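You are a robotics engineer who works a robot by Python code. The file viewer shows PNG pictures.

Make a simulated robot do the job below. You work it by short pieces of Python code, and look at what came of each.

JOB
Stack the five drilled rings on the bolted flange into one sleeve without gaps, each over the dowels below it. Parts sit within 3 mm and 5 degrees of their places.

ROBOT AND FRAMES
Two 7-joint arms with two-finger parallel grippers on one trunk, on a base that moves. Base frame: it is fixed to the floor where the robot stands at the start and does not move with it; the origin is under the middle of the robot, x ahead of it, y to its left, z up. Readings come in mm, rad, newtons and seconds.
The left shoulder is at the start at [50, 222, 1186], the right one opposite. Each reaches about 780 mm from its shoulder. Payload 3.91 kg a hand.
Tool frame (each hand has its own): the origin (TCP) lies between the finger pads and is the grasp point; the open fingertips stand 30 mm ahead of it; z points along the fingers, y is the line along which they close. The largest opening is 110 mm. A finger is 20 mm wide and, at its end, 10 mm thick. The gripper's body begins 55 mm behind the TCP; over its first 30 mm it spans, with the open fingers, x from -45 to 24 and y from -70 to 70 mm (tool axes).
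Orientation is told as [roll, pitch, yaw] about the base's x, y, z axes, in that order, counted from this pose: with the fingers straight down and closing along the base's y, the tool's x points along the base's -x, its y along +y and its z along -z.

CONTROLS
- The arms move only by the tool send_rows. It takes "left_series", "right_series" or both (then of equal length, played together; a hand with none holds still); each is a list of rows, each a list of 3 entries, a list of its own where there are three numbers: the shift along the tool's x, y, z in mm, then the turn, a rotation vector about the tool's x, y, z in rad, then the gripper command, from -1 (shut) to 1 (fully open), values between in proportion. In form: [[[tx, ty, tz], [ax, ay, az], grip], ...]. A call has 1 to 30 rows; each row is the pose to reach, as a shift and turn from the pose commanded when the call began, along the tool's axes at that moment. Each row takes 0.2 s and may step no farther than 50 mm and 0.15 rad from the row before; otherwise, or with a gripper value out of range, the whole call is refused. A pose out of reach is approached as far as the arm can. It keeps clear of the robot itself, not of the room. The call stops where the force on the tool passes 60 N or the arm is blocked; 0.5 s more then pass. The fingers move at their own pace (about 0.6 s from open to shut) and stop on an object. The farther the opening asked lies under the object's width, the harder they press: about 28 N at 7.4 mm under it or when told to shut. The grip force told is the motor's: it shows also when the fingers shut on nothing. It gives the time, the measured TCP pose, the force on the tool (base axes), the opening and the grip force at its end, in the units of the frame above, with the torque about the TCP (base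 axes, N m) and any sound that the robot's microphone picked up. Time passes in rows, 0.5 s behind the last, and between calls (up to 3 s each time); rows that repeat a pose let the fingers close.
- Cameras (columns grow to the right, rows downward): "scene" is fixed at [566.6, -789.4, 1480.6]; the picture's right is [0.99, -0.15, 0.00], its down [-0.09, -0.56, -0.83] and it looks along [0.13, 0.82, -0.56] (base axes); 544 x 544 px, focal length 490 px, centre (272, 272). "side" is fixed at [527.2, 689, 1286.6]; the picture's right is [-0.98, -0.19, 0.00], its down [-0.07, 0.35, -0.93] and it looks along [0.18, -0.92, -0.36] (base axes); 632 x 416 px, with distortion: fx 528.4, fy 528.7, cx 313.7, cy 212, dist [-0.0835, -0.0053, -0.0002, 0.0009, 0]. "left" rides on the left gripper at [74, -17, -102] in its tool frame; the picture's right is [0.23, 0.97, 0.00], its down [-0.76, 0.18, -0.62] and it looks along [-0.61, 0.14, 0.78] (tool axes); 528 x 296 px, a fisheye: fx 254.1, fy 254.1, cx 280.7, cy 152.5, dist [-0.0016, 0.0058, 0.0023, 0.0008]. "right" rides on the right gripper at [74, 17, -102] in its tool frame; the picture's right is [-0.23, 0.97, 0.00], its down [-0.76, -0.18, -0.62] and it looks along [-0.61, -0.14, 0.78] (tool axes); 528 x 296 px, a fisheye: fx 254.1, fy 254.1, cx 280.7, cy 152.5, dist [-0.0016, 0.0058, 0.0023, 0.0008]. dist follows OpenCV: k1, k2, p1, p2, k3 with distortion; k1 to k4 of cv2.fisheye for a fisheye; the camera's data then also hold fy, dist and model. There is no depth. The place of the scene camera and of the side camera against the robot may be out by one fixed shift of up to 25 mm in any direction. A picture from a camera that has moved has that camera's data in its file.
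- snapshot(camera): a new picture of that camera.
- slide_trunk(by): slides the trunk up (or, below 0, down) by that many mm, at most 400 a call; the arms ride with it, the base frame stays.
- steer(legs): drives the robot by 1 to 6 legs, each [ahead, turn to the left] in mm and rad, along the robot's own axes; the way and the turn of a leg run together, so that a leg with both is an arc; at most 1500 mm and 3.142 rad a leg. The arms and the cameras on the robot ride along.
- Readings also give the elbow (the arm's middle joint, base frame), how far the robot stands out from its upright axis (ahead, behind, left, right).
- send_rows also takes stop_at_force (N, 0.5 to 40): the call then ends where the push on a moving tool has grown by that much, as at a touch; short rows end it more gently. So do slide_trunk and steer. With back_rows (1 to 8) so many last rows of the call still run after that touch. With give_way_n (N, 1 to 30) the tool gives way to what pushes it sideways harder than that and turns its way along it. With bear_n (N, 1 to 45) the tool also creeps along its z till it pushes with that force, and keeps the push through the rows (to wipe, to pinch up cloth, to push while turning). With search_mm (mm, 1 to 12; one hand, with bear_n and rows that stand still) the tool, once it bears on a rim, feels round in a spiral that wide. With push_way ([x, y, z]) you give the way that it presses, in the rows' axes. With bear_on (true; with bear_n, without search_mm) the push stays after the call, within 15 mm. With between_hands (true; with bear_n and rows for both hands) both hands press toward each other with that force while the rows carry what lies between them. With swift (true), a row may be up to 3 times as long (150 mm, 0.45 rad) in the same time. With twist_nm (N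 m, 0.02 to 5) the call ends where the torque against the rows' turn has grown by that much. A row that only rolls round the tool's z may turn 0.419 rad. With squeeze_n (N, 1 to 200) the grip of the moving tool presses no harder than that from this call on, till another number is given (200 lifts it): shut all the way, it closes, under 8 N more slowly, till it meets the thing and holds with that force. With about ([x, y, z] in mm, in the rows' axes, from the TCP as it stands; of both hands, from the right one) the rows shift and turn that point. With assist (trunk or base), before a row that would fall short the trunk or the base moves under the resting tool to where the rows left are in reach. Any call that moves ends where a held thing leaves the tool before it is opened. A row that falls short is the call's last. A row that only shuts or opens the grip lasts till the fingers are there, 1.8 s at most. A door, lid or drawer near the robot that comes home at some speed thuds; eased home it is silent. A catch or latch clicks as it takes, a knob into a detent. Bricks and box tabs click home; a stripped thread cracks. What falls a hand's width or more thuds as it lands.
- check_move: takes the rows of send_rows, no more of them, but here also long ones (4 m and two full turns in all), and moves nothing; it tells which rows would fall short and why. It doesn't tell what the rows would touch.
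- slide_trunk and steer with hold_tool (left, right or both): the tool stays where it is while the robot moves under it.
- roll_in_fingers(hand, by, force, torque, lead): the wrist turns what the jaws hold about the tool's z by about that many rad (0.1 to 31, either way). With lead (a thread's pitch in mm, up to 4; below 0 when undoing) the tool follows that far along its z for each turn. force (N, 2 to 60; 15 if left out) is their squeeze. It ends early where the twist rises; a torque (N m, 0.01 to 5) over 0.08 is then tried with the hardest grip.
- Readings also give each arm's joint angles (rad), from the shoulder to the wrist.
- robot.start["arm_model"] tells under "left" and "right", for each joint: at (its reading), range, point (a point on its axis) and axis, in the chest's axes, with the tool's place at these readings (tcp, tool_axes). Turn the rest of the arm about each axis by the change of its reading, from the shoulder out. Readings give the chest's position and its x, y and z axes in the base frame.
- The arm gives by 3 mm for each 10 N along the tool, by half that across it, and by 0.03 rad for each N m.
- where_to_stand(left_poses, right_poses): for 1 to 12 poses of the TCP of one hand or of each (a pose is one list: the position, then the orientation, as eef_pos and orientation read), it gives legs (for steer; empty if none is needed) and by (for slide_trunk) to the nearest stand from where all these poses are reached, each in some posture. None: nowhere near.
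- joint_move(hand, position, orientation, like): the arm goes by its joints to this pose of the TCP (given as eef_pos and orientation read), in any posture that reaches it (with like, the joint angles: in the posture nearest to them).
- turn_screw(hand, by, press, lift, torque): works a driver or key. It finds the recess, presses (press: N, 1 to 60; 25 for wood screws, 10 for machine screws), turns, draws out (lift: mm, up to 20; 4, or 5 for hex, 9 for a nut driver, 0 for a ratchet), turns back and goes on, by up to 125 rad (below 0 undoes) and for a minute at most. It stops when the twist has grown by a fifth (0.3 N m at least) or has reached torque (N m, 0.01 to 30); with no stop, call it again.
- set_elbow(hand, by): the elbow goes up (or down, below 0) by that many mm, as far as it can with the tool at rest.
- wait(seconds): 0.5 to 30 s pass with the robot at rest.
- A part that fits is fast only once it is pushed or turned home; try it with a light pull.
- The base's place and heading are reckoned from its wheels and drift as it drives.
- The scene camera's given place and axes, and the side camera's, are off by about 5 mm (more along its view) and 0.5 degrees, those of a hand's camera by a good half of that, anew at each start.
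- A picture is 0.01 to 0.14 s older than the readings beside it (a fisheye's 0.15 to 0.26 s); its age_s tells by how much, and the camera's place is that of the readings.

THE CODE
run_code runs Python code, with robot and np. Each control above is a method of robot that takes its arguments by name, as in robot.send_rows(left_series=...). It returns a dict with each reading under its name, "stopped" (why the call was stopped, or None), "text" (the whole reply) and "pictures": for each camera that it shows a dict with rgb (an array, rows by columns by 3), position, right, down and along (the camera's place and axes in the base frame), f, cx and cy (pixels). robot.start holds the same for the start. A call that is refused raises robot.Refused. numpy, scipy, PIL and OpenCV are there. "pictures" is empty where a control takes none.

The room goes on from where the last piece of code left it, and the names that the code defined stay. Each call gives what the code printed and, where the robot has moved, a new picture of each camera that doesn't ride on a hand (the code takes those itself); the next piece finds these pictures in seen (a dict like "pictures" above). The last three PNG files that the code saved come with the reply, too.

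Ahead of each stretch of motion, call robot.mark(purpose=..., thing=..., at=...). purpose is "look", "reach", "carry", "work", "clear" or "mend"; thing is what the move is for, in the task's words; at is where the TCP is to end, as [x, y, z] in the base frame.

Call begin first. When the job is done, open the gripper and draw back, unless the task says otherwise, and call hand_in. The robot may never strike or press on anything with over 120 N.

Request:
begin()

```text
The code runs in /workdir/runs/start0.
clock: 0.0
left_eef_pos: [374.9, 149.8, 1080.0]
left_orientation: [-0.001, 0.0, 0.001]
left_wrist_force: [0.6, 1.3, 0.5]
left_moment: [-0.02, 0.0, -0.02]
left_gripper_width: 110.1
left_gripper_force: 0.1
left_joint angles: [1.791, 0.778, -1.531, 2.03, -1.344, 1.674, -1.874]
left_elbow: [268.9, 416.4, 1235.8]
right_eef_pos: [351.0, -198.8, 1127.9]
right_orientation: [0.001, 0.0, -0.001]
right_wrist_force: [0.2, 0.4, 0.3]
right_moment: [0.01, 0.03, 0.0]
right_gripper_width: 110.1
right_gripper_force: 0.0
right_joint angles: [1.546, 0.871, -1.052, 2.084, -1.323, 2.011, -1.876]
right_elbow: [253.6, -438.7, 1191.8]
trunk travel left (down, up): [-428.0, 54.0]
robot x, y, heading: [-0.2, -1.8, 0.003]
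stands out: [420.0, 293.0, 477.0, 507.0]
chest position: [0.2, 0.7, 1186.4]
chest axes: [[1.0, 0.0, 0.0], [0.0, 1.0, 0.0], [0.0, 0.0, 1.0]]
at 0 s; pictures: scene, side
```

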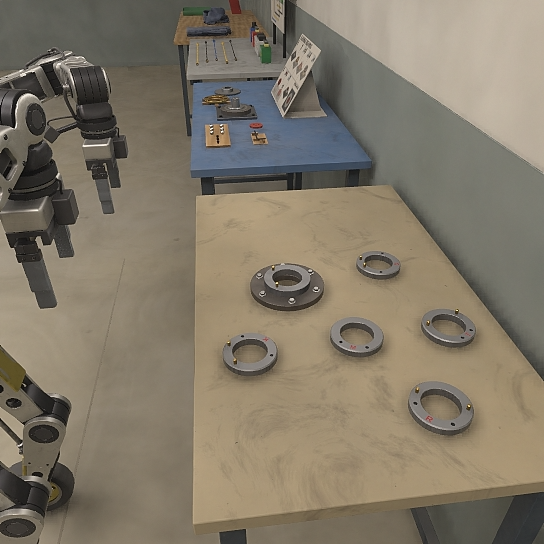

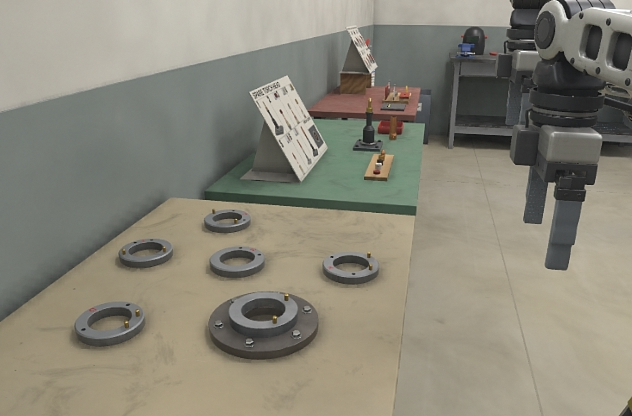

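```python
import cv2, os
from PIL import Image
print(os.getcwd())
print(robot.start.keys())
for k,v in robot.start['pictures'].items():
    print(k,{a:(b if a!='rgb' else b.shape) for a,b in v.items()})
print(robot.start['arm_model'])
S=robot.start['pictures']
def up(rgb,box,s,name):
    x0,y0,x1,y1=box
    im=Image.fromarray(rgb).crop(box).resize(((x1-x0)*s,(y1-y0)*s),Image.BICUBIC); im.save(name)
up(S['scene']['rgb'],(210,235,490,445),5,'a.png')
up(S['side']['rgb'],(60,195,400,375),4,'b.png')
```

```text
/workdir/runs/start0
dict_keys(['stopped', 'text', 'clock', 'left_eef_pos', 'left_orientation', 'left_wrist_force', 'left_moment', 'left_gripper_width', 'left_gripper_force', 'left_joint angles', 'left_elbow', 'right_eef_pos', 'right_orientation', 'right_wrist_force', 'right_moment', 'right_gripper_width', 'right_gripper_force', 'right_joint angles', 'right_elbow', 'trunk travel left (down, up)', 'robot x, y, heading', 'stands out', 'chest position', 'chest axes', 'pictures', 'arm_model'])
scene {'position': array([ 566.6, -789.4, 1480.6]), 'right': array([ 0.9882, -0.153 ,  0.    ]), 'down': array([-0.086 , -0.5559, -0.8268]), 'along': array([ 0.1265,  0.8171, -0.5625]), 'f': 490.1, 'cx': 272.0, 'cy': 272.0, 'age_s': 0.084, 'rgb': (544, 544, 3)}
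right {'position': array([ 278. , -180.9, 1229.9]), 'right': array([0.2268, 0.9739, 0.0023]), 'down': array([ 0.7616, -0.1787,  0.623 ]), 'along': array([ 0.6072, -0.1396, -0.7823]), 'f': 254.1, 'cx': 280.7, 'cy': 152.5, 'fy': 254.1, 'dist': array([-0.0016,  0.0058,  0.0023,  0.0008]), 'model': 'fisheye', 'age_s': 0.186, 'rgb': (296, 528, 3)}
left {'position': array([ 301.2,  132.7, 1182.6]), 'right': array([-0.2278,  0.9737, -0.0018]), 'down': array([0.7612, 0.1793, 0.6232]), 'along': array([ 0.6071,  0.1406, -0.7821]), 'f': 254.1, 'cx': 280.7, 'cy': 152.5, 'fy': 254.1, 'dist': array([-0.0016,  0.0058,  0.0023,  0.0008]), 'model': 'fisheye', 'age_s': 0.169, 'rgb': (296, 528, 3)}
side {'position': array([ 527.2,  689. , 1286.6]), 'right': array([-0.9819, -0.1892,  0.    ]), 'down': array([-0.0675,  0.3502, -0.9343]), 'along': array([ 0.1768, -0.9174, -0.3566]), 'f': 528.4, 'cx': 313.7, 'cy': 212.0, 'fy': 528.7, 'dist': array([-0.0835, -0.0053, -0.0002,  0.0009,  0.    ]), 'model': 'radial', 'age_s': 0.066, 'rgb': (416, 632, 3)}
{'left': {'at': [1.79001, 0.77929, -1.53135, 2.02982, -1.34443, 1.67342, -1.87431], 'range': [[-1.15192, 2.96706], [-0.40143, 2.56563], [-2.56563, 2.56563], [0.03491, 2.51327], [-2.86234, 2.86234], [-2.00713, 2.00713], [-3.00197, 3.00197]], 'point': [[50.0, 157.8, 0.0], [50.0, 222.2, 0.0], [112.0, 285.0, 13.8], [270.2, 417.2, 49.9], [316.2, 336.0, 63.8], [374.8, 150.3, 84.0], [374.8, 150.2, 29.0]], 'axis': [[0.0, -1.0, 0.0], [-0.2175, 0.0, 0.9761], [-0.6944, -0.7027, -0.1547], [0.2444, -0.0281, -0.9693], [-0.2991, 0.9486, -0.1029], [0.9537, 0.3007, 0.0001], [-0.0002, 0.0004, 1.0]], 'slides': [False, False, False, False, False, False, False], 'tcp': [374.8, 150.2, -106.0], 'tool_axes': [[-1.0, -0.0019, -0.0002], [-0.0019, 1.0, -0.0004], [0.0002, -0.0004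, -1.0]]}, 'right': {'at': [1.54619, 0.87162, -1.05174, 2.08462, -1.32313, 2.00992, -1.8771], 'range': [[-1.15192, 2.96706], [-0.40143, 2.56563], [-2.56563, 2.56563], [0.03491, 2.51327], [-2.86234, 2.86234], [-2.00713, 2.00713], [-3.00197, 3.00197]], 'point': [[50.0, -157.8, 0.0], [50.0, -222.2, 0.0], [107.4, -290.6, -1.4], [255.0, -438.8, 4.9], [298.0, -367.2, 48.5], [351.5, -198.2, 131.8], [351.5, -198.2, 76.8]], 'axis': [[0.0, -1.0, 0.0], [-0.0247, 0.0, -0.9997], [0.6434, -0.7654, -0.0159], [-0.3581, -0.3192, 0.8774], [0.273, 0.8629, 0.4254], [-0.9534, 0.3017, 0.0], [0.0, 0.0002, -1.0]], 'slides': [False, False, False, False, False, False, False], 'tcp': [351.5, -198.1, -58.2], 'tool_axes': [[-1.0, 0.0002, 0.0], [0.0002, 1.0, 0.0002], [0.0, 0.0002, -1.0]]}}
at 0 s; pictures: a.png, b.png
```

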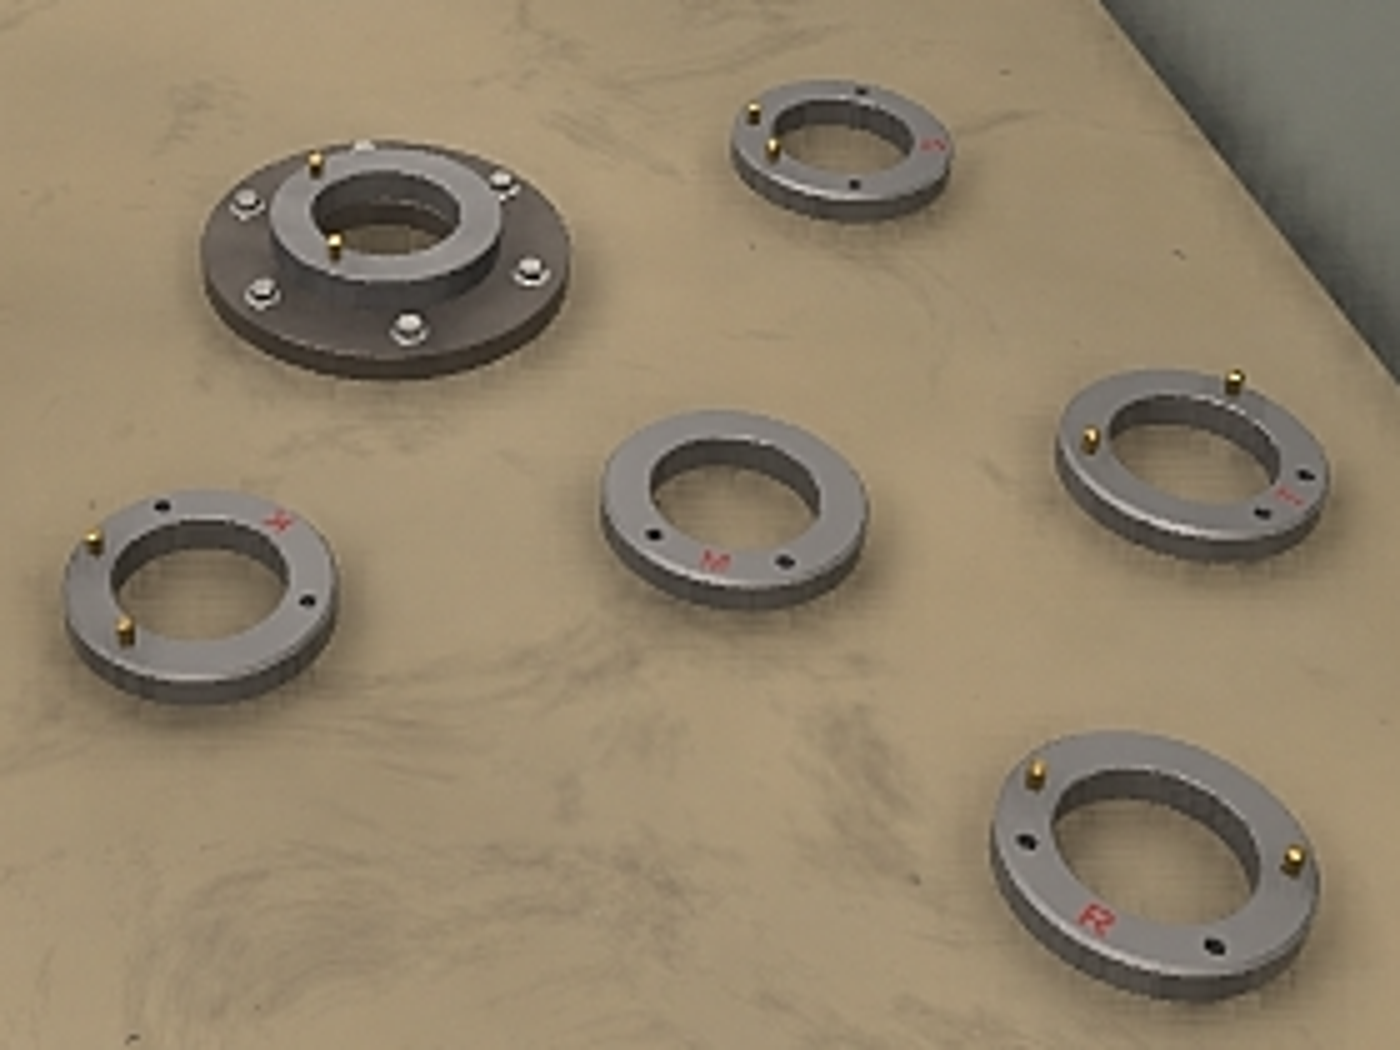

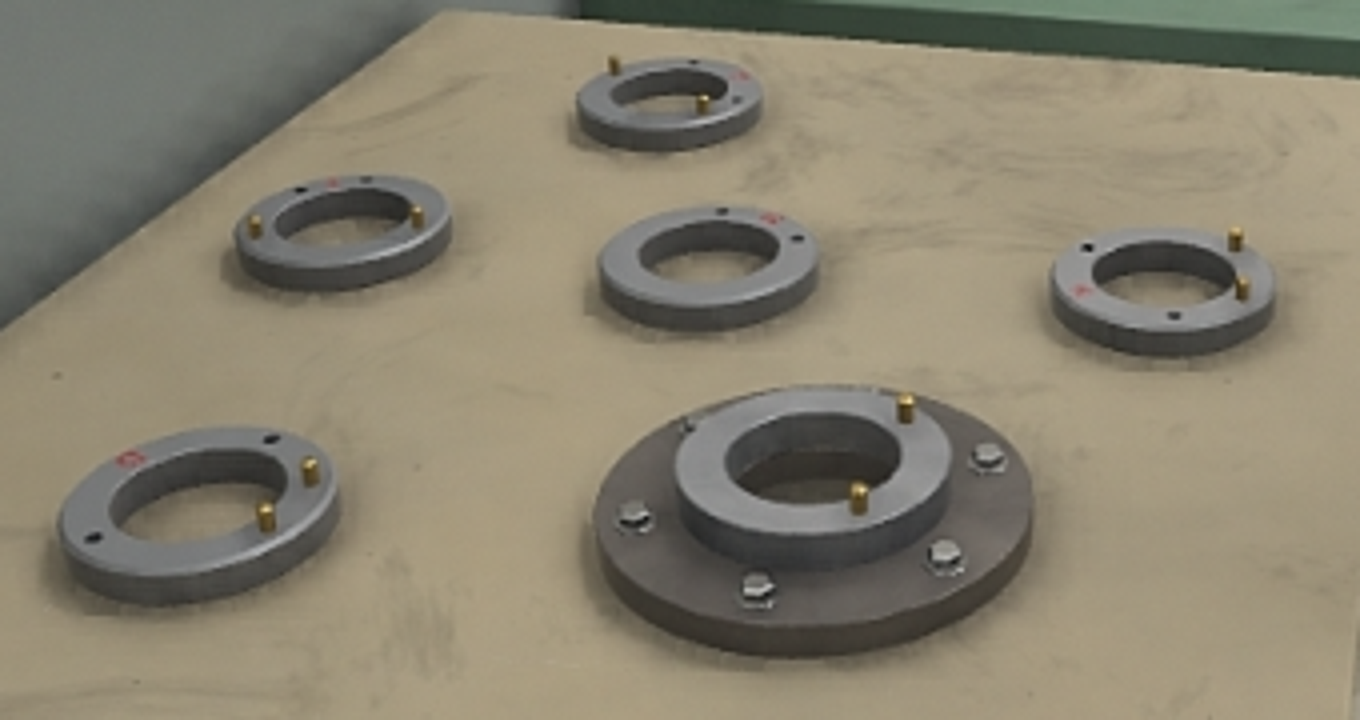

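```python
from scipy.optimize import least_squares
from scipy.spatial.transform import Rotation as Rot
def camR(c):
    R=np.array([c['right'],c['down'],c['along']],float)
    u,_,vt=np.linalg.svd(R); return u@vt
def Kof(c): return np.array([[c['f'],0,c['cx']],[0,c.get('fy',c['f']),c['cy']],[0,0,1.]])
def ray(c,uv):
    uv=np.array(uv,float).reshape(-1,1,2); K=Kof(c)
    m=c.get('model')
    if m=='fisheye': p=cv2.fisheye.undistortPoints(uv,K,np.array(c['dist'],float))
    elif m: p=cv2.undistortPoints(uv,K,np.array(c['dist'],float))
    else: p=cv2.undistortPoints(uv,K,None)
    p=p.reshape(-1,2); d=np.c_[p,np.ones(len(p))]@camR(c)
    return d/np.linalg.norm(d,axis=1,keepdims=True)
def proj(c,P):
    P=np.array(P,float).reshape(-1,3); q=(P-c['position'])@camR(c).T
    m=c.get('model'); x=q[:,0]/q[:,2]; y=q[:,1]/q[:,2]
    if m=='fisheye':
        r=np.hypot(q[:,0],q[:,1]); th=np.arctan2(r,q[:,2]); k=c['dist']
        td=th*(1+k[0]*th**2+k[1]*th**4+k[2]*th**6+k[3]*th**8)
        x=td*q[:,0]/np.maximum(r,1e-9); y=td*q[:,1]/np.maximum(r,1e-9)
    elif m:
        k1,k2,p1,p2,k3=c['dist']; r2=x*x+y*y; f=1+k1*r2+k2*r2**2+k3*r2**3
        x,y=x*f+2*p1*x*y+p2*(r2+2*x*x), y*f+p1*(r2+2*y*y)+2*p2*x*y
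    return np.c_[c['f']*x+c['cx'],c.get('fy',c['f'])*y+c['cy']]
def onz(c,uv,z):
    d=ray(c,uv); t=(z-c['position'][2])/d[:,2]; return c['position']+d*t[:,None]
def tri(cs,uvs):
    A=np.zeros((3,3));b=np.zeros(3);L=[]
    for c,uv in zip(cs,uvs):
        d=ray(c,uv)[0];M=np.eye(3)-np.outer(d,d);A+=M;b+=M@c['position'];L.append((M,c['position']))
    P=np.linalg.solve(A,b);return P,[np.linalg.norm(M@(P-p)) for M,p in L]
sa=lambda x,y:(210+x/5-.5,235+y/5-.5)
sb=lambda x,y:(60+x/4-.5,195+y/4-.5)
feat={
'F_d1':((316,158),(859,489)),'F_d2':((334,240),(906,400)),
'G_h1':((862,91),(94,538)),'G_h2':((854,184),(272,439)),'G_d1':((754,107),(266,509)),'G_d2':((773,144),(310,463)),
'K_h1':((162,506),(1174,315)),'K_h2':((307,600),(1087,247)),'K_d1':((94,537),(1243,281)),'K_d2':((125,623),(1235,232)),
'M_h1':((654,535),(797,238)),'M_h2':((785,561),(722,211)),
'T_h1':((1305,474),(301,190)),'T_h2':((1263,513),(366,179)),'T_d1':((1234,375),(255,219)),'T_d2':((1091,433),(418,209)),
'R_h1':((1027,842),(737,100)),'R_h2':((1214,946),(694,62)),'R_d1':((1036,767),(703,97)),'R_d2':((1295,853),(614,59)),
}
P0={}
for k,(a,b) in feat.items():
    P,e=tri([S['scene'],S['side']],[sa(*a),sb(*b)]);P0[k]=P;print(k,P.round(1),np.round(e,1))
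for r in 'FGKMTR':
    for t in 'hd':
        if f'{r}_{t}1' in P0: print(r,t,np.linalg.norm((P0[f'{r}_{t}1']-P0[f'{r}_{t}2'])[:2]).round(1))
Image.fromarray(np.vstack([S['left']['rgb'],S['right']['rgb']])).resize((1056,1184),Image.BICUBIC).save('a.png')
```

```text
F_d1 [701.3  84.3 893.6] [2.2 2.2]
F_d2 [699.4  22.3 894. ] [1.9 1.9]
G_h1 [969.4 135.5 870.3] [1.7 1.7]
G_h2 [939.8  60.8 871. ] [1.3 1.3]
G_d1 [910.2 116.9 878.9] [1.7 1.7]
G_d2 [909.4  85.6 879.1] [1.5 1.5]
K_h1 [ 614.4 -105.   872.3] [1.8 1.8]
K_h2 [ 660.4 -162.7  872.7] [1.3 1.3]
K_d1 [ 587.7 -126.5  880.2] [2. 2.]
K_d2 [ 595.1 -172.8  881.2] [1.5 1.5]
M_h1 [ 791.3 -148.1  872.2] [0.8 0.8]
M_h2 [ 834.2 -169.1  872.5] [0.8 0.8]
T_h1 [1042.7 -152.9  872.1] [0.7 0.7]
T_h2 [1017.1 -170.9  872.2] [0.4 0.4]
T_d1 [1037.4 -102.1  880.3] [0.6 0.6]
T_d2 [ 967.5 -127.   880.5] [0.6 0.6]
R_h1 [ 870.4 -305.   872.4] [0.3 0.3]
R_h2 [ 910.4 -352.5  873.3] [0. 0.]
R_d1 [ 881.1 -283.3  881.6] [0. 0.]
R_d2 [ 947.4 -328.5  881.1] [0.4 0.4]
F d 62.0
G h 80.3
G d 31.3
K h 73.8
K d 46.9
M h 47.7
T h 31.3
T d 74.2
R h 62.2
R d 80.3
at 0 s; pictures: a.png
```

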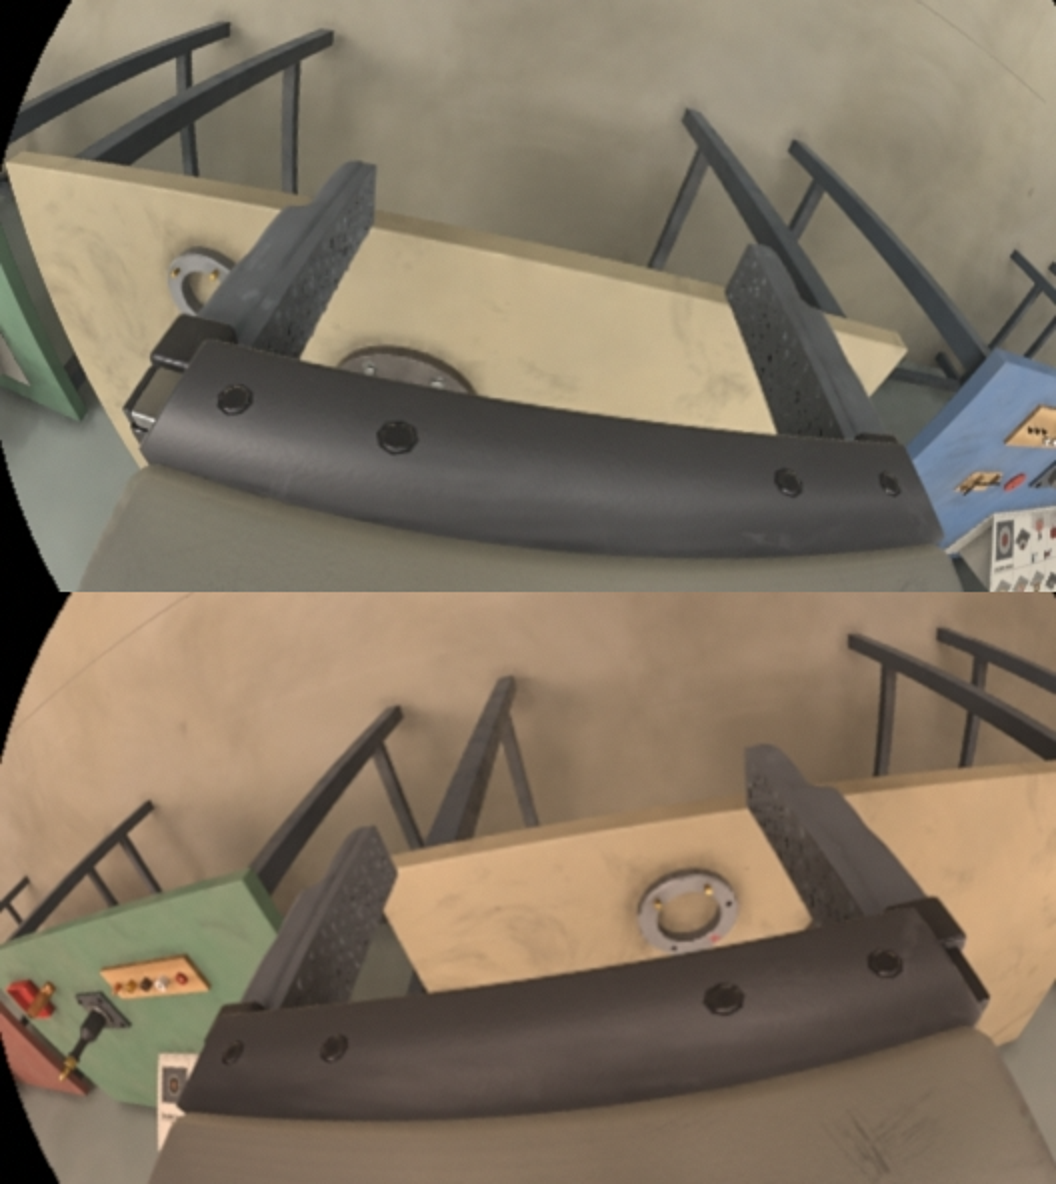

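```python
# several snapshots averaged (noise lower)
def avgsnap(cam,n=6):
    ims=[];c=None
    for i in range(n):
        r=robot.snapshot(camera=cam); c=r['pictures'][cam]; ims.append(c['rgb'].astype(float))
    c=dict(c); c['rgb']=np.clip(np.mean(ims,0).round(),0,255).astype(np.uint8); c['reading']={k:v for k,v in r.items() if k not in('pictures',)}
    c['sd']=np.std(ims,0).mean()
    return c
C0={k:avgsnap(k,4) for k in ['scene','side','left','right']}
for k in C0: print(k,C0[k]['sd'],C0[k]['position'])
print(C0['right']['reading'])
def crop(c,ctr,h,s):
    x0=int(ctr[0]-h);y0=int(ctr[1]-h)
    im=np.array(Image.fromarray(c['rgb']).crop((x0,y0,x0+2*h,y0+2*h)).resize((2*h*s,2*h*s),Image.BICUBIC))
    return im,(lambda uv:(np.array(uv)+.5-[x0,y0])*s-.5)
def circ(cx,cy,z,r,n=90,a=None):
    if a is None:a=np.linspace(0,2*np.pi,n,endpoint=False)
    return np.c_[cx+r*np.cos(a),cy+r*np.sin(a),np.full(len(a),z)]
for r in 'GKTR':
    pts=np.array([P0[k][:2] for k in P0 if k[0]==r])
    s=least_squares(lambda p:np.hypot(*(pts-p[:2]).T)-p[2],[*pts.mean(0),40]);print(r,s.x.round(1),s.fun.round(2))
ims=[]
for cam in ['scene','side']:
    row=[]
    for ctr in [(726,52,885),(623,-145,872),(948,100,872)]:
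        im,f=crop(C0[cam],proj(C0[cam],ctr)[0],40,6);row.append(im)
    ims.append(np.hstack(row))
Image.fromarray(np.vstack(ims)).save('a.png')
```

```text
scene 0.6027220031530962 [ 566.6 -789.4 1480.6]
side 0.6037793081175401 [ 527.2  689.  1286.6]
left 3.038443599344801 [ 301.2  132.7 1182.6]
right 1.2798808134624842 [ 278.  -180.9 1229.9]
{'stopped': None, 'text': 'taken', 'taken': ''}
G [947.6 100.8  40.9] [ 0.06 -0.11 -0.18  0.24]
K [ 624.1 -144.4   40.6] [ 0. -0. -0.  0.]
T [1008.2 -130.9   40.9] [-0.02  0.02  0.01 -0.01]
R [ 910.4 -311.7   40.7] [-0.15  0.09  0.12 -0.06]
at 0 s; pictures: a.png
```

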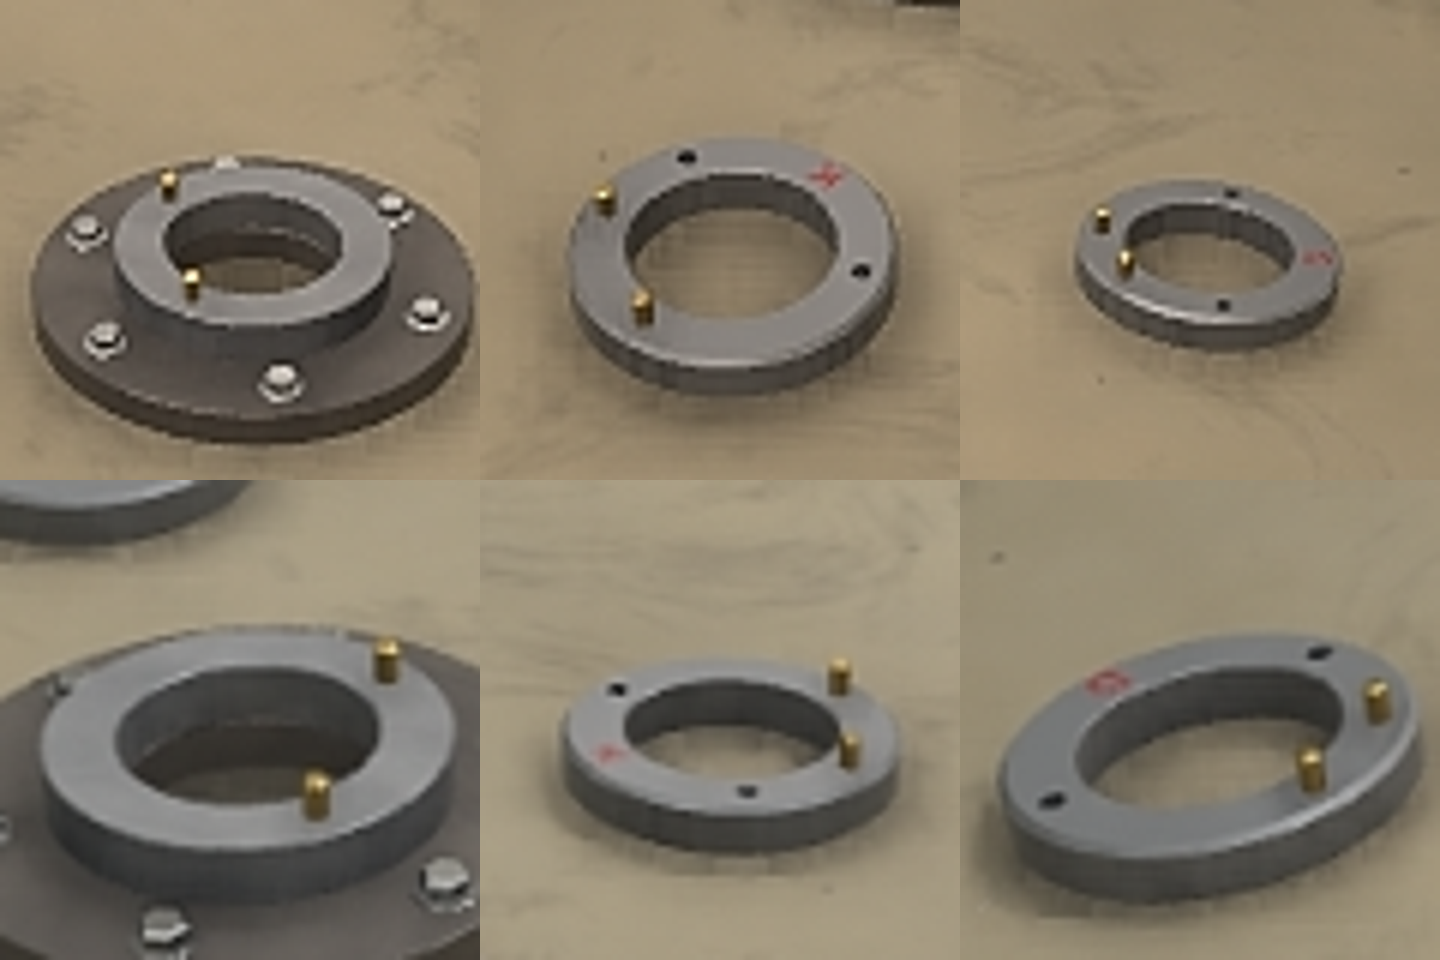

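```python
from scipy.ndimage import map_coordinates, gaussian_filter
ctr={'G':(947.6,100.8,870.7),'K':(624.1,-144.4,872.5),'T':(1008.2,-130.9,872.1),'R':(910.4,-311.7,872.8),'F':(726.8,52.5,885.8),'M':(827.4,-128.7,872.3)}
def draw(im,f,uv,col):
    for p in f(uv): cv2.circle(im,(int(p[0]*16),int(p[1]*16)),18,col,-1,cv2.LINE_AA,4)
def ovl(c,C,h=40,s=6,Ro=50,Ri=32,H=16):
    im,f=crop(c,proj(c,C)[0],h,s)
    draw(im,f,proj(c,circ(*C,Ro,48)),(255,0,0));draw(im,f,proj(c,circ(*C,Ri,48)),(0,255,0))
    draw(im,f,proj(c,circ(C[0],C[1],C[2]-H,Ro,48)),(0,0,255));draw(im,f,proj(c,circ(C[0],C[1],C[2]-H,Ri,48)),(0,255,255))
    return im
Image.fromarray(np.vstack([np.hstack([ovl(C0[cam],ctr[r]) for r in 'RMF']) for cam in ['scene','side']])).save('a.png')
Image.fromarray(np.hstack([ovl(C0[cam],ctr['K'],40,8) for cam in ['left','right']])).save('b.png')
```

```text
at 0 s; pictures: a.png, b.png
```

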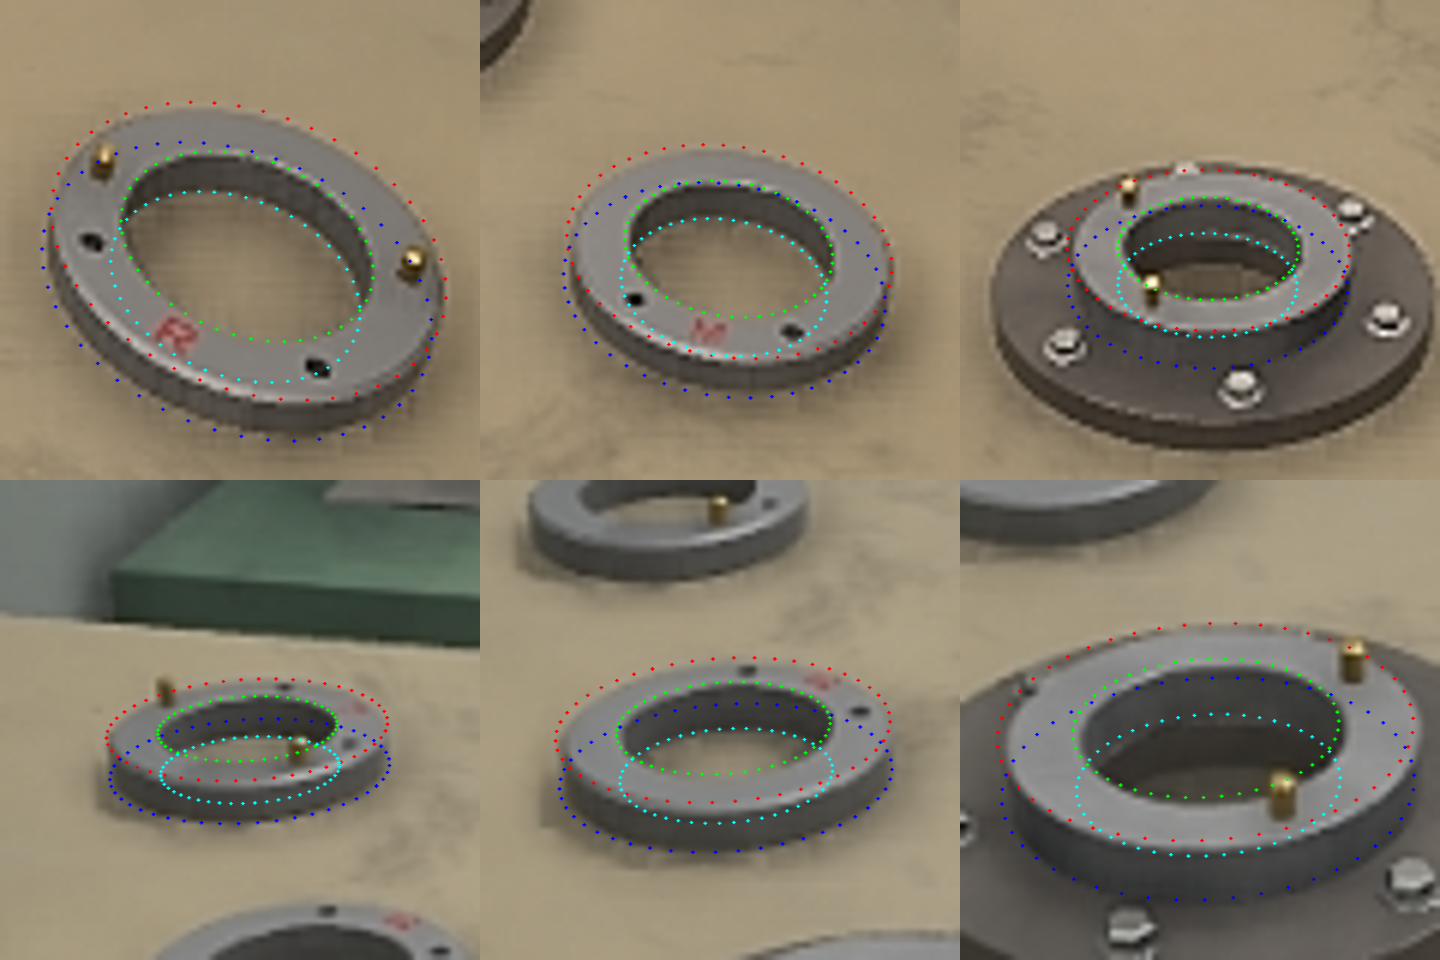

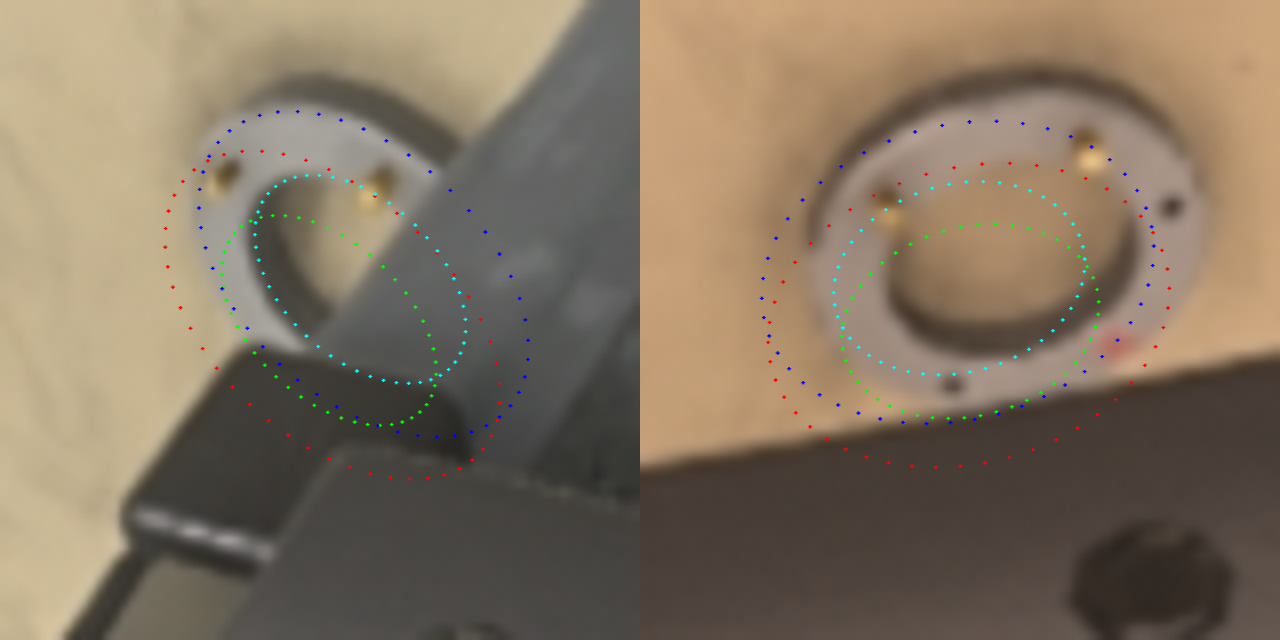

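```python
def uncrop(c,C,h,s,xy):
    ct=proj(c,C)[0];x0=int(ct[0]-h);y0=int(ct[1]-h)
    return (np.array(xy)+.5)/s-.5+[x0,y0]
obs=[('left','K_d2',(217,186)),('left','K_d1',(371,196)),('right','K_d2',(889-640,217)),('right','K_d1',(1091-640,160)),('right','K_h1',(1172-640,207)),('right','K_h2',(952-640,386))]
obs=[(a,b,uncrop(C0[a],ctr['K'],40,8,c)) for a,b,c in obs]
s=least_squares(lambda d:np.concatenate([proj(C0[a],P0[b]+d)[0]-c for a,b,c in obs]),[0,0,0]);print(s.x,s.fun.round(2))
sh0=s.x
zt=857
print('table scene',(onz(C0['scene'],[(196,196),(391,185),(193,524),(543,481),(543,382)],zt)+sh0).round())
print('table side',(onz(C0['side'],[(171,197),(415,215),(396,415),(0,322)],zt)+sh0).round())
print('blue',(onz(C0['scene'],[(191,170),(372,163)],zt)+sh0).round())
print('green',(onz(C0['side'],[(206,191),(416,207)],zt)+sh0).round())
W={k:np.array(v)+sh0 for k,v in ctr.items()}
for k in W: print(k,W[k].round(1))
for r in 'FRGTKM':
    print(r,{k:np.degrees(np.arctan2(*(P0[k][:2]-ctr[r][:2])[::-1])).round(1) for k in P0 if k[0]==r})
pose=lambda r,dz=20,yaw=0:[*map(float,W[r][:2]),float(W[r][2]+dz),0,0,yaw]
for nm,kw in [('R all',dict(right_poses=[pose(r) for r in 'FRGTKM'])),('split',dict(right_poses=[pose(r) for r in 'FRTKM'],left_poses=[pose(r) for r in 'FG'])),('T',dict(right_poses=[pose(r) for r in 'FT'])),('R',dict(right_poses=[pose(r) for r in 'FR']))]:
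    try: print(nm,robot.where_to_stand(**kw))
    except Exception as e: print(nm,e)
up(C0['scene']['rgb'],(0,30,272,544),2,'a.png')
```

```text
[-14.65449334  12.19685306  -0.9597418 ] [ 0.11 -0.12  0.08 -0.85  0.39  0.71 -0.4  -0.23  0.1   0.19  0.13  0.39]
table scene [[ 533.  554.  856.]
 [1125.  541.  856.]
 [ 503. -426.  856.]
 [ 986. -440.  856.]
 [1097. -271.  856.]]
table side [[1093. -439.  856.]
 [ 498. -429.  856.]
 [ 510.  218.  856.]
 [1103.  144.  856.]]
blue [[ 522.  753.  856.]
 [1124.  721.  856.]]
green [[1024. -500.  856.]
 [ 496. -482.  856.]]
G [932.9 113.  869.7]
K [ 609.4 -132.2  871.5]
T [ 993.5 -118.7  871.1]
R [ 895.7 -299.5  871.8]
F [712.1  64.7 884.8]
M [ 812.7 -116.5  871.3]
F {'F_d1': np.float64(128.8), 'F_d2': np.float64(-132.2)}
R {'R_h1': np.float64(170.6), 'R_h2': np.float64(-89.9), 'R_d1': np.float64(135.9), 'R_d2': np.float64(-24.4)}
G {'G_h1': np.float64(57.8), 'G_h2': np.float64(-101.1), 'G_d1': np.float64(156.8), 'G_d2': np.float64(-158.2)}
T {'T_h1': np.float64(-32.6), 'T_h2': np.float64(-77.5), 'T_d1': np.float64(44.6), 'T_d2': np.float64(174.6)}
K {'K_h1': np.float64(103.8), 'K_h2': np.float64(-26.7), 'K_d1': np.float64(153.9), 'K_d2': np.float64(-135.6)}
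M {'M_h1': np.float64(-151.7), 'M_h2': np.float64(-80.5)}
R all {'stopped': None, 'text': 'legs: [[300.0, 0.0], [0.0, 1.047]]\nby: -300.0', 'legs': [[300.0, 0.0], [0.0, 1.047]], 'by': -300.0, 'pictures': {}}
split {'stopped': None, 'text': 'legs: None\nby: None', 'legs': None, 'by': None, 'pictures': {}}
T {'stopped': None, 'text': 'legs: [[0.0, -0.244], [309.2, 0.0], [0.0, 1.292]]\nby: -100.0', 'legs': [[0.0, -0.244], [309.2, 0.0], [0.0, 1.292]], 'by': -100.0, 'pictures': {}}
R {'stopped': None, 'text': 'legs: [[0.0, -0.197], [382.4, 0.0], [0.0, 0.197]]\nby: 0.0', 'legs': [[0.0, -0.197], [382.4, 0.0], [0.0, 0.197]], 'by': 0.0, 'pictures': {}}
at 0 s; pictures: scene, side, a.png
```

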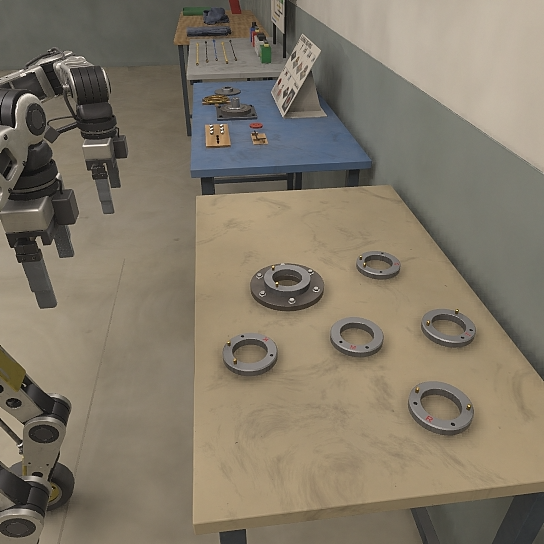

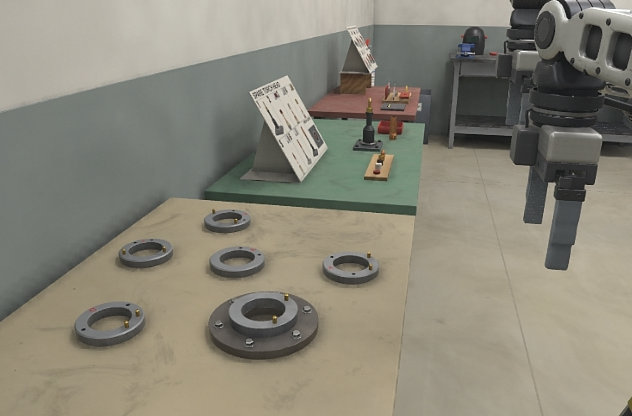

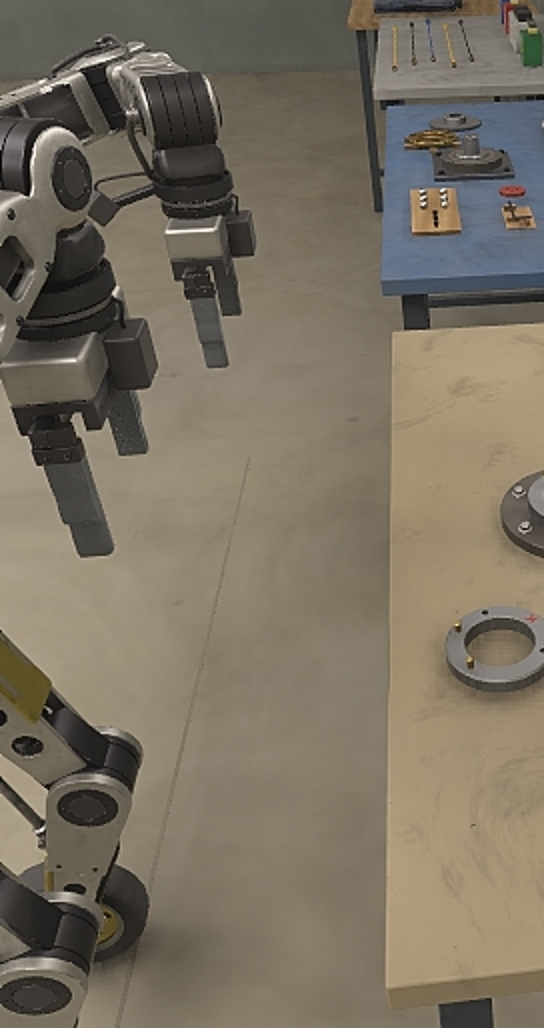

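```python
AM=robot.start['arm_model']
R0=np.diag([-1.,1,-1])
def toolR(o): return Rot.from_euler('xyz',o).as_matrix()@R0
def fk(h,q):
    m=AM[h];R=np.eye(3);t=np.zeros(3);pts=[]
    for i in range(7):
        a=np.array(m['axis'][i]);p=np.array(m['point'][i]);pts.append(R@p+t)
        Ri=Rot.from_rotvec(a/np.linalg.norm(a)*(q[i]-m['at'][i])).as_matrix()
        t=t+R@(p-Ri@p);R=R@Ri
    return R@np.array(m['tcp'])+t,R@np.array(m['tool_axes']).T,np.array(pts)
def relrow(p0,Ra,p1,Rb,g):
    return [list(map(float,Ra.T@(np.array(p1)-p0))),list(map(float,Rot.from_matrix(Ra.T@Rb).as_rotvec())),float(g)]
st=robot.start
def chk(h,p,yaw):
    r=robot.check_move(**{h+'_series':[relrow(np.array(st[h+'_eef_pos']),toolR(st[h+'_orientation']),p,toolR([0,0,yaw]),1)]})
    return r['text']
for x in [540,560,580,600,620,640]:
    print(x,chk('right',[x,-119,889],0.6))
# knees by symmetry
s=least_squares(lambda p:np.r_[proj(C0['scene'],[p[0]-sh0[0],p[1]-40-sh0[1],p[2]])[0]-(43,432),proj(C0['scene'],[p[0]-sh0[0],-p[1]-40-sh0[1],p[2]])[0]-(20,522)],[200,150,500]);print(s.x,s.fun)
d=ray(C0['scene'],[(0,345),(70,400)]);
for yy in (s.x[1]-40,s.x[1]+40): print(C0['scene']['position']+sh0+d*((yy-C0['scene']['position'][1]-sh0[1])/d[:,1])[:,None])
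for q4 in [0.035,0.3,0.6,0.9,1.2,2.0,2.5]:
    q=list(AM['right']['at']);q[3]=q4;_,_,pts=fk('right',q);print(q4,np.linalg.norm(pts[5]-pts[1]))
```

```text
540 every row is in reach
560 every row is in reach
580 right hand would fall short: row 1 (row 1: joint 7 at its end (1 is at the shoulder); short by 20.0 mm and 0.035 rad; another posture of the arm reaches the last pose; with assist the robot looks for a place from which the rows are in reach)
600 right hand would fall short: row 1 (row 1: joint 7 at its end (1 is at the shoulder); short by 37.0 mm and 0.07 rad; another posture of the arm reaches the last pose; with assist the robot looks for a place from which the rows are in reach)
620 right hand would fall short: row 1 (row 1: joint 7 at its end (1 is at the shoulder); short by 55.0 mm and 0.087 rad; the last pose is in reach with the trunk moved by -50.0 mm; with assist the robot looks for a place from which the rows are in reach)
640 right hand would fall short: row 1 (row 1: joint 7 at its end (1 is at the shoulder); short by 72.0 mm and 0.122 rad; no clear posture reaches the last pose from here; it does with the base 100.0 mm ahead and 0.0 to the left; it does with the tool turned by [0.297, -0.436, 0.0] rad about the base axes; with assist the robot looks for a place from which the rows are in reach)
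[116.8756557  113.05101846 478.26134005] [ 0.93038538  0.25687853 -0.78756749 -0.21744664]
[[100.67772145  73.05101846 767.96309977]
 [201.08152971  73.05101846 579.05826992]]
[[ 58.21815549 153.05101846 701.00174282]
 [168.06890913 153.05101846 494.3229496 ]]
0.035 586.1370751766488
0.3 584.9368948585774
0.6 571.2149932517314
0.9 544.6687218336674
1.2 505.89486002138545
2.0 350.1505377804366
2.5 222.81853119178945
at 0 s; pictures: scene, side
```

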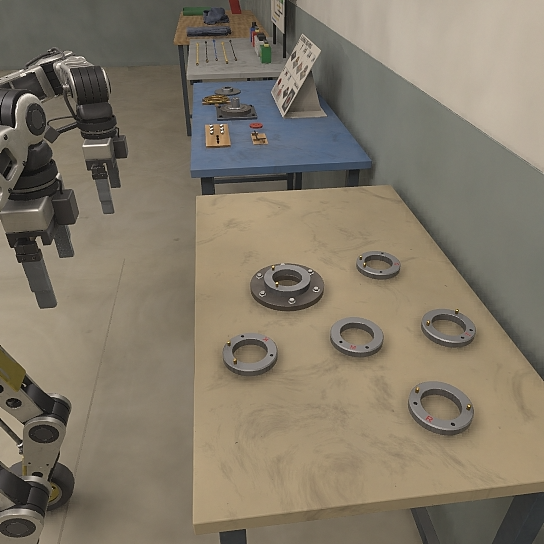

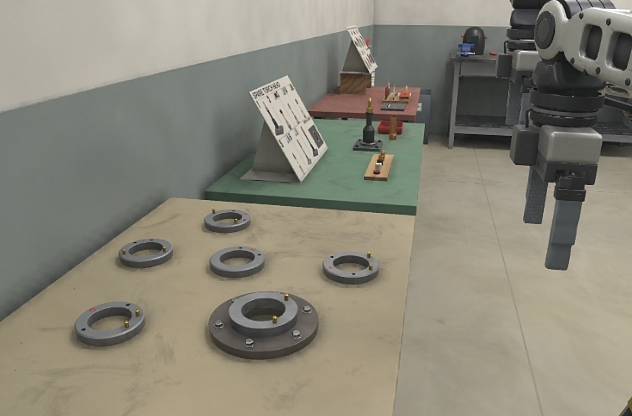

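```python
def legs_end(legs):
    x=y=h=0
    for a,t in legs or []:
        if abs(t)<1e-9: x+=a*np.cos(h);y+=a*np.sin(h)
        else: x+=a/t*(np.sin(h+t)-np.sin(h));y+=-a/t*(np.cos(h+t)-np.cos(h))
        h+=t
    return round(x),round(y),round(h,2)
def wts(**kw):
    r=robot.where_to_stand(**kw);return (legs_end(r['legs']) if r['legs'] is not None else None,r['by'])
print('both',wts(right_poses=[pose('T',18,-.4),pose('R',18,-.5),pose('F',40,-1.2)],left_poses=[pose('G',18,.4),pose('K',18,0),pose('F',40,0.5)]))
for x in [900,940,970,1000,1040,1100]:
    print(x,wts(right_poses=[[x,-222,990,0,0,-1]],left_poses=[[x,222,990,0,0,1]]))
print('far free',wts(right_poses=[[-100,1300,990,0,0,0.5]]))
```

```text
both (None, None)
900 ((375, 0, 0.0), 0.0)
940 ((375, 0, 0.0), 0.0)
970 ((375, 0, 0.0), 0.0)
1000 (None, None)
1040 (None, None)
1100 (None, None)
far free ((-299, 1125, 0.0), 0.0)
at 0 s; pictures: scene, side
```

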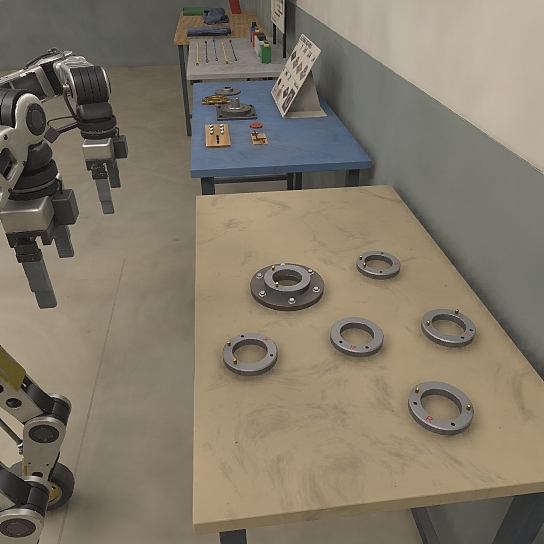

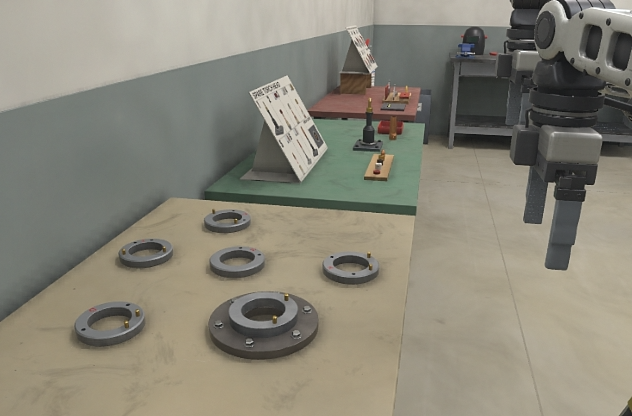

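```python
for x,z in [(970,890),(970,850),(970,800),(970,750),(985,950)]:
    print(x,z,wts(right_poses=[[x,-222,z,0,0,-1]],left_poses=[[x,222,z,0,0,1]]))
D=np.radians
def chkseq(h,stand,dz,seq):
    bx,by,th=stand;Rz=Rot.from_euler('z',-th).as_matrix();rows=[]
    for r,z,yaw in seq:
        p=Rz@(np.array([W[r][0]-bx,W[r][1]-by,z-dz]))
        rows.append(relrow(np.array(st[h+'_eef_pos']),toolR(st[h+'_orientation']),p,toolR([0,0,D(yaw)-th]),1))
    return robot.check_move(**{h+'_series':rows})['text'][:330]
seqR=[('R',1000,-35),('R',889,-35),('R',980,-35),('F',980,-77),('F',918,-77),('F',1020,-77),('T',1000,-15),('T',889,-15),('T',1000,-15),('F',1000,-105),('F',948,-105),('F',1050,-105),('M',1000,-10),('M',889,-10),('M',1030,-10),('F',1030,-84),('F',978,-84)]
seqL=[('G',1000,25),('G',889,25),('G',990,25),('F',990,60),('F',933,60),('F',1030,60),('K',1020,20),('K',889,20),('K',1020,20),('F',1020,1),('F',963,1)]
for stand,dz in [((375,0,0),0),((375,0,0),-60),((385,0,0),-50),((375,19,.1),0),((375,19,.1),-50),((365,22,.12),-50),((365,27,.15),-50)]:
    print(stand,dz,'\n  R',chkseq('right',stand,dz,seqR),'\n  L',chkseq('left',stand,dz,seqL))
```

```text
970 890 ((375, 0, 0.0), -100.0)
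970 850 ((375, 0, 0.0), -100.0)
970 800 ((375, 0, 0.0), -200.0)
970 750 ((375, 0, 0.0), -200.0)
985 950 (None, None)
(375, 0, 0) 0 
  R right hand would fall short: row 4, 5, 6, 7, 10, 11, 12, 16, 17 (row 4: the arm would meet the other arm; short by 21.0 mm and 0.035 rad; the last pose is in reach with the trunk moved by -250.0 mm; with assist the robot looks for a place from which the rows are in reach) 
  L every row is in reach
(375, 0, 0) -60 
  R right hand would fall short: row 5, 6, 7, 11, 12, 13, 16, 17 (row 5: the arm would meet the other arm; short by 63.0 mm and 0.0 rad; the last pose is in reach with the trunk moved by -200.0 mm; with assist the robot looks for a place from which the rows are in reach) 
  L every row is in reach
(385, 0, 0) -50 
  R right hand would fall short: row 5, 6, 11, 12, 13 (row 5: the arm would meet the other arm; short by 51.0 mm and 0.0 rad; the last pose is in reach with the trunk moved by -50.0 mm; with assist the robot looks for a place from which the rows are in reach) 
  L every row is in reach
(375, 19, 0.1) 0 
  R every row is in reach 
  L every row is in reach
(375, 19, 0.1) -50 
  R every row is in reach 
  L left hand would fall short: row 7, 8, 9, 10 (row 7: the arm would meet the other arm; short by 59.0 mm and 0.192 rad; another posture of the arm reaches the last pose; with assist the robot looks for a place from which the rows are in reach)
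(365, 22, 0.12) -50 
  R every row is in reach 
  L left hand would fall short: row 7, 8, 9, 10 (row 7: the arm would meet the other arm; short by 72.0 mm and 0.227 rad; another posture of the arm reaches the last pose; with assist the robot looks for a place from which the rows are in reach)
(365, 27, 0.15) -50 
  R every row is in reach 
  L left hand would fall short: row 7, 8, 9, 10 (row 7: the arm would meet the other arm; short by 86.0 mm and 0.279 rad; another posture of the arm reaches the last pose; with assist the robot looks for a place from which the rows are in reach)
at 0 s; pictures: scene, side
```

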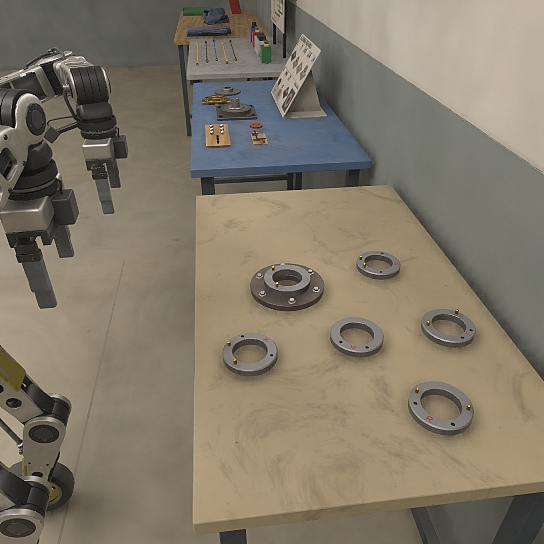

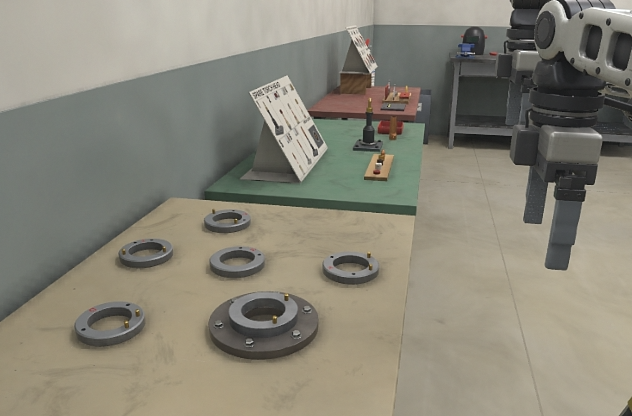

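```python
robot.mark(purpose='reach',thing='drilled ring R (first of the stack)',at=[896,-300,889])
r=robot.steer(legs=[[365,0.11]]);print(r['text']);last=r
C1={k:avgsnap(k,3) for k in ['left','right']}
Image.fromarray(np.vstack([C1['left']['rgb'],C1['right']['rgb']])).resize((1056,1184),Image.BICUBIC).save('a.png')
```

```text
clock: 2.2
left_eef_pos: [728.5, 213.5, 1079.5]
left_orientation: [0.0, 0.005, 0.112]
left_wrist_force: [-0.8, 0.7, -0.9]
left_moment: [-0.03, 0.0, 0.0]
left_gripper_width: 110.1
left_gripper_force: 0.0
left_joint angles: [1.789, 0.778, -1.531, 2.028, -1.344, 1.674, -1.874]
left_elbow: [593.6, 468.4, 1237.2]
right_eef_pos: [744.4, -135.2, 1127.7]
right_orientation: [-0.001, 0.004, 0.111]
right_wrist_force: [0.7, -0.3, 0.6]
right_moment: [0.02, 0.03, 0.01]
right_gripper_width: 110.1
right_gripper_force: 0.0
right_joint angles: [1.546, 0.871, -1.052, 2.084, -1.323, 2.011, -1.878]
right_elbow: [670.9, -386.4, 1189.6]
trunk travel left (down, up): [-428.0, 54.0]
robot x, y, heading: [371.1, 25.1, 0.112]
stands out: [422.0, 293.0, 476.0, 507.0]
chest position: [372.7, 23.1, 1186.1]
chest axes: [[0.9939, 0.11, -0.0019], [-0.11, 0.9939, 0.0], [0.0019, 0.0002, 1.0]]
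at 2 s; pictures: scene, side, a.png
```

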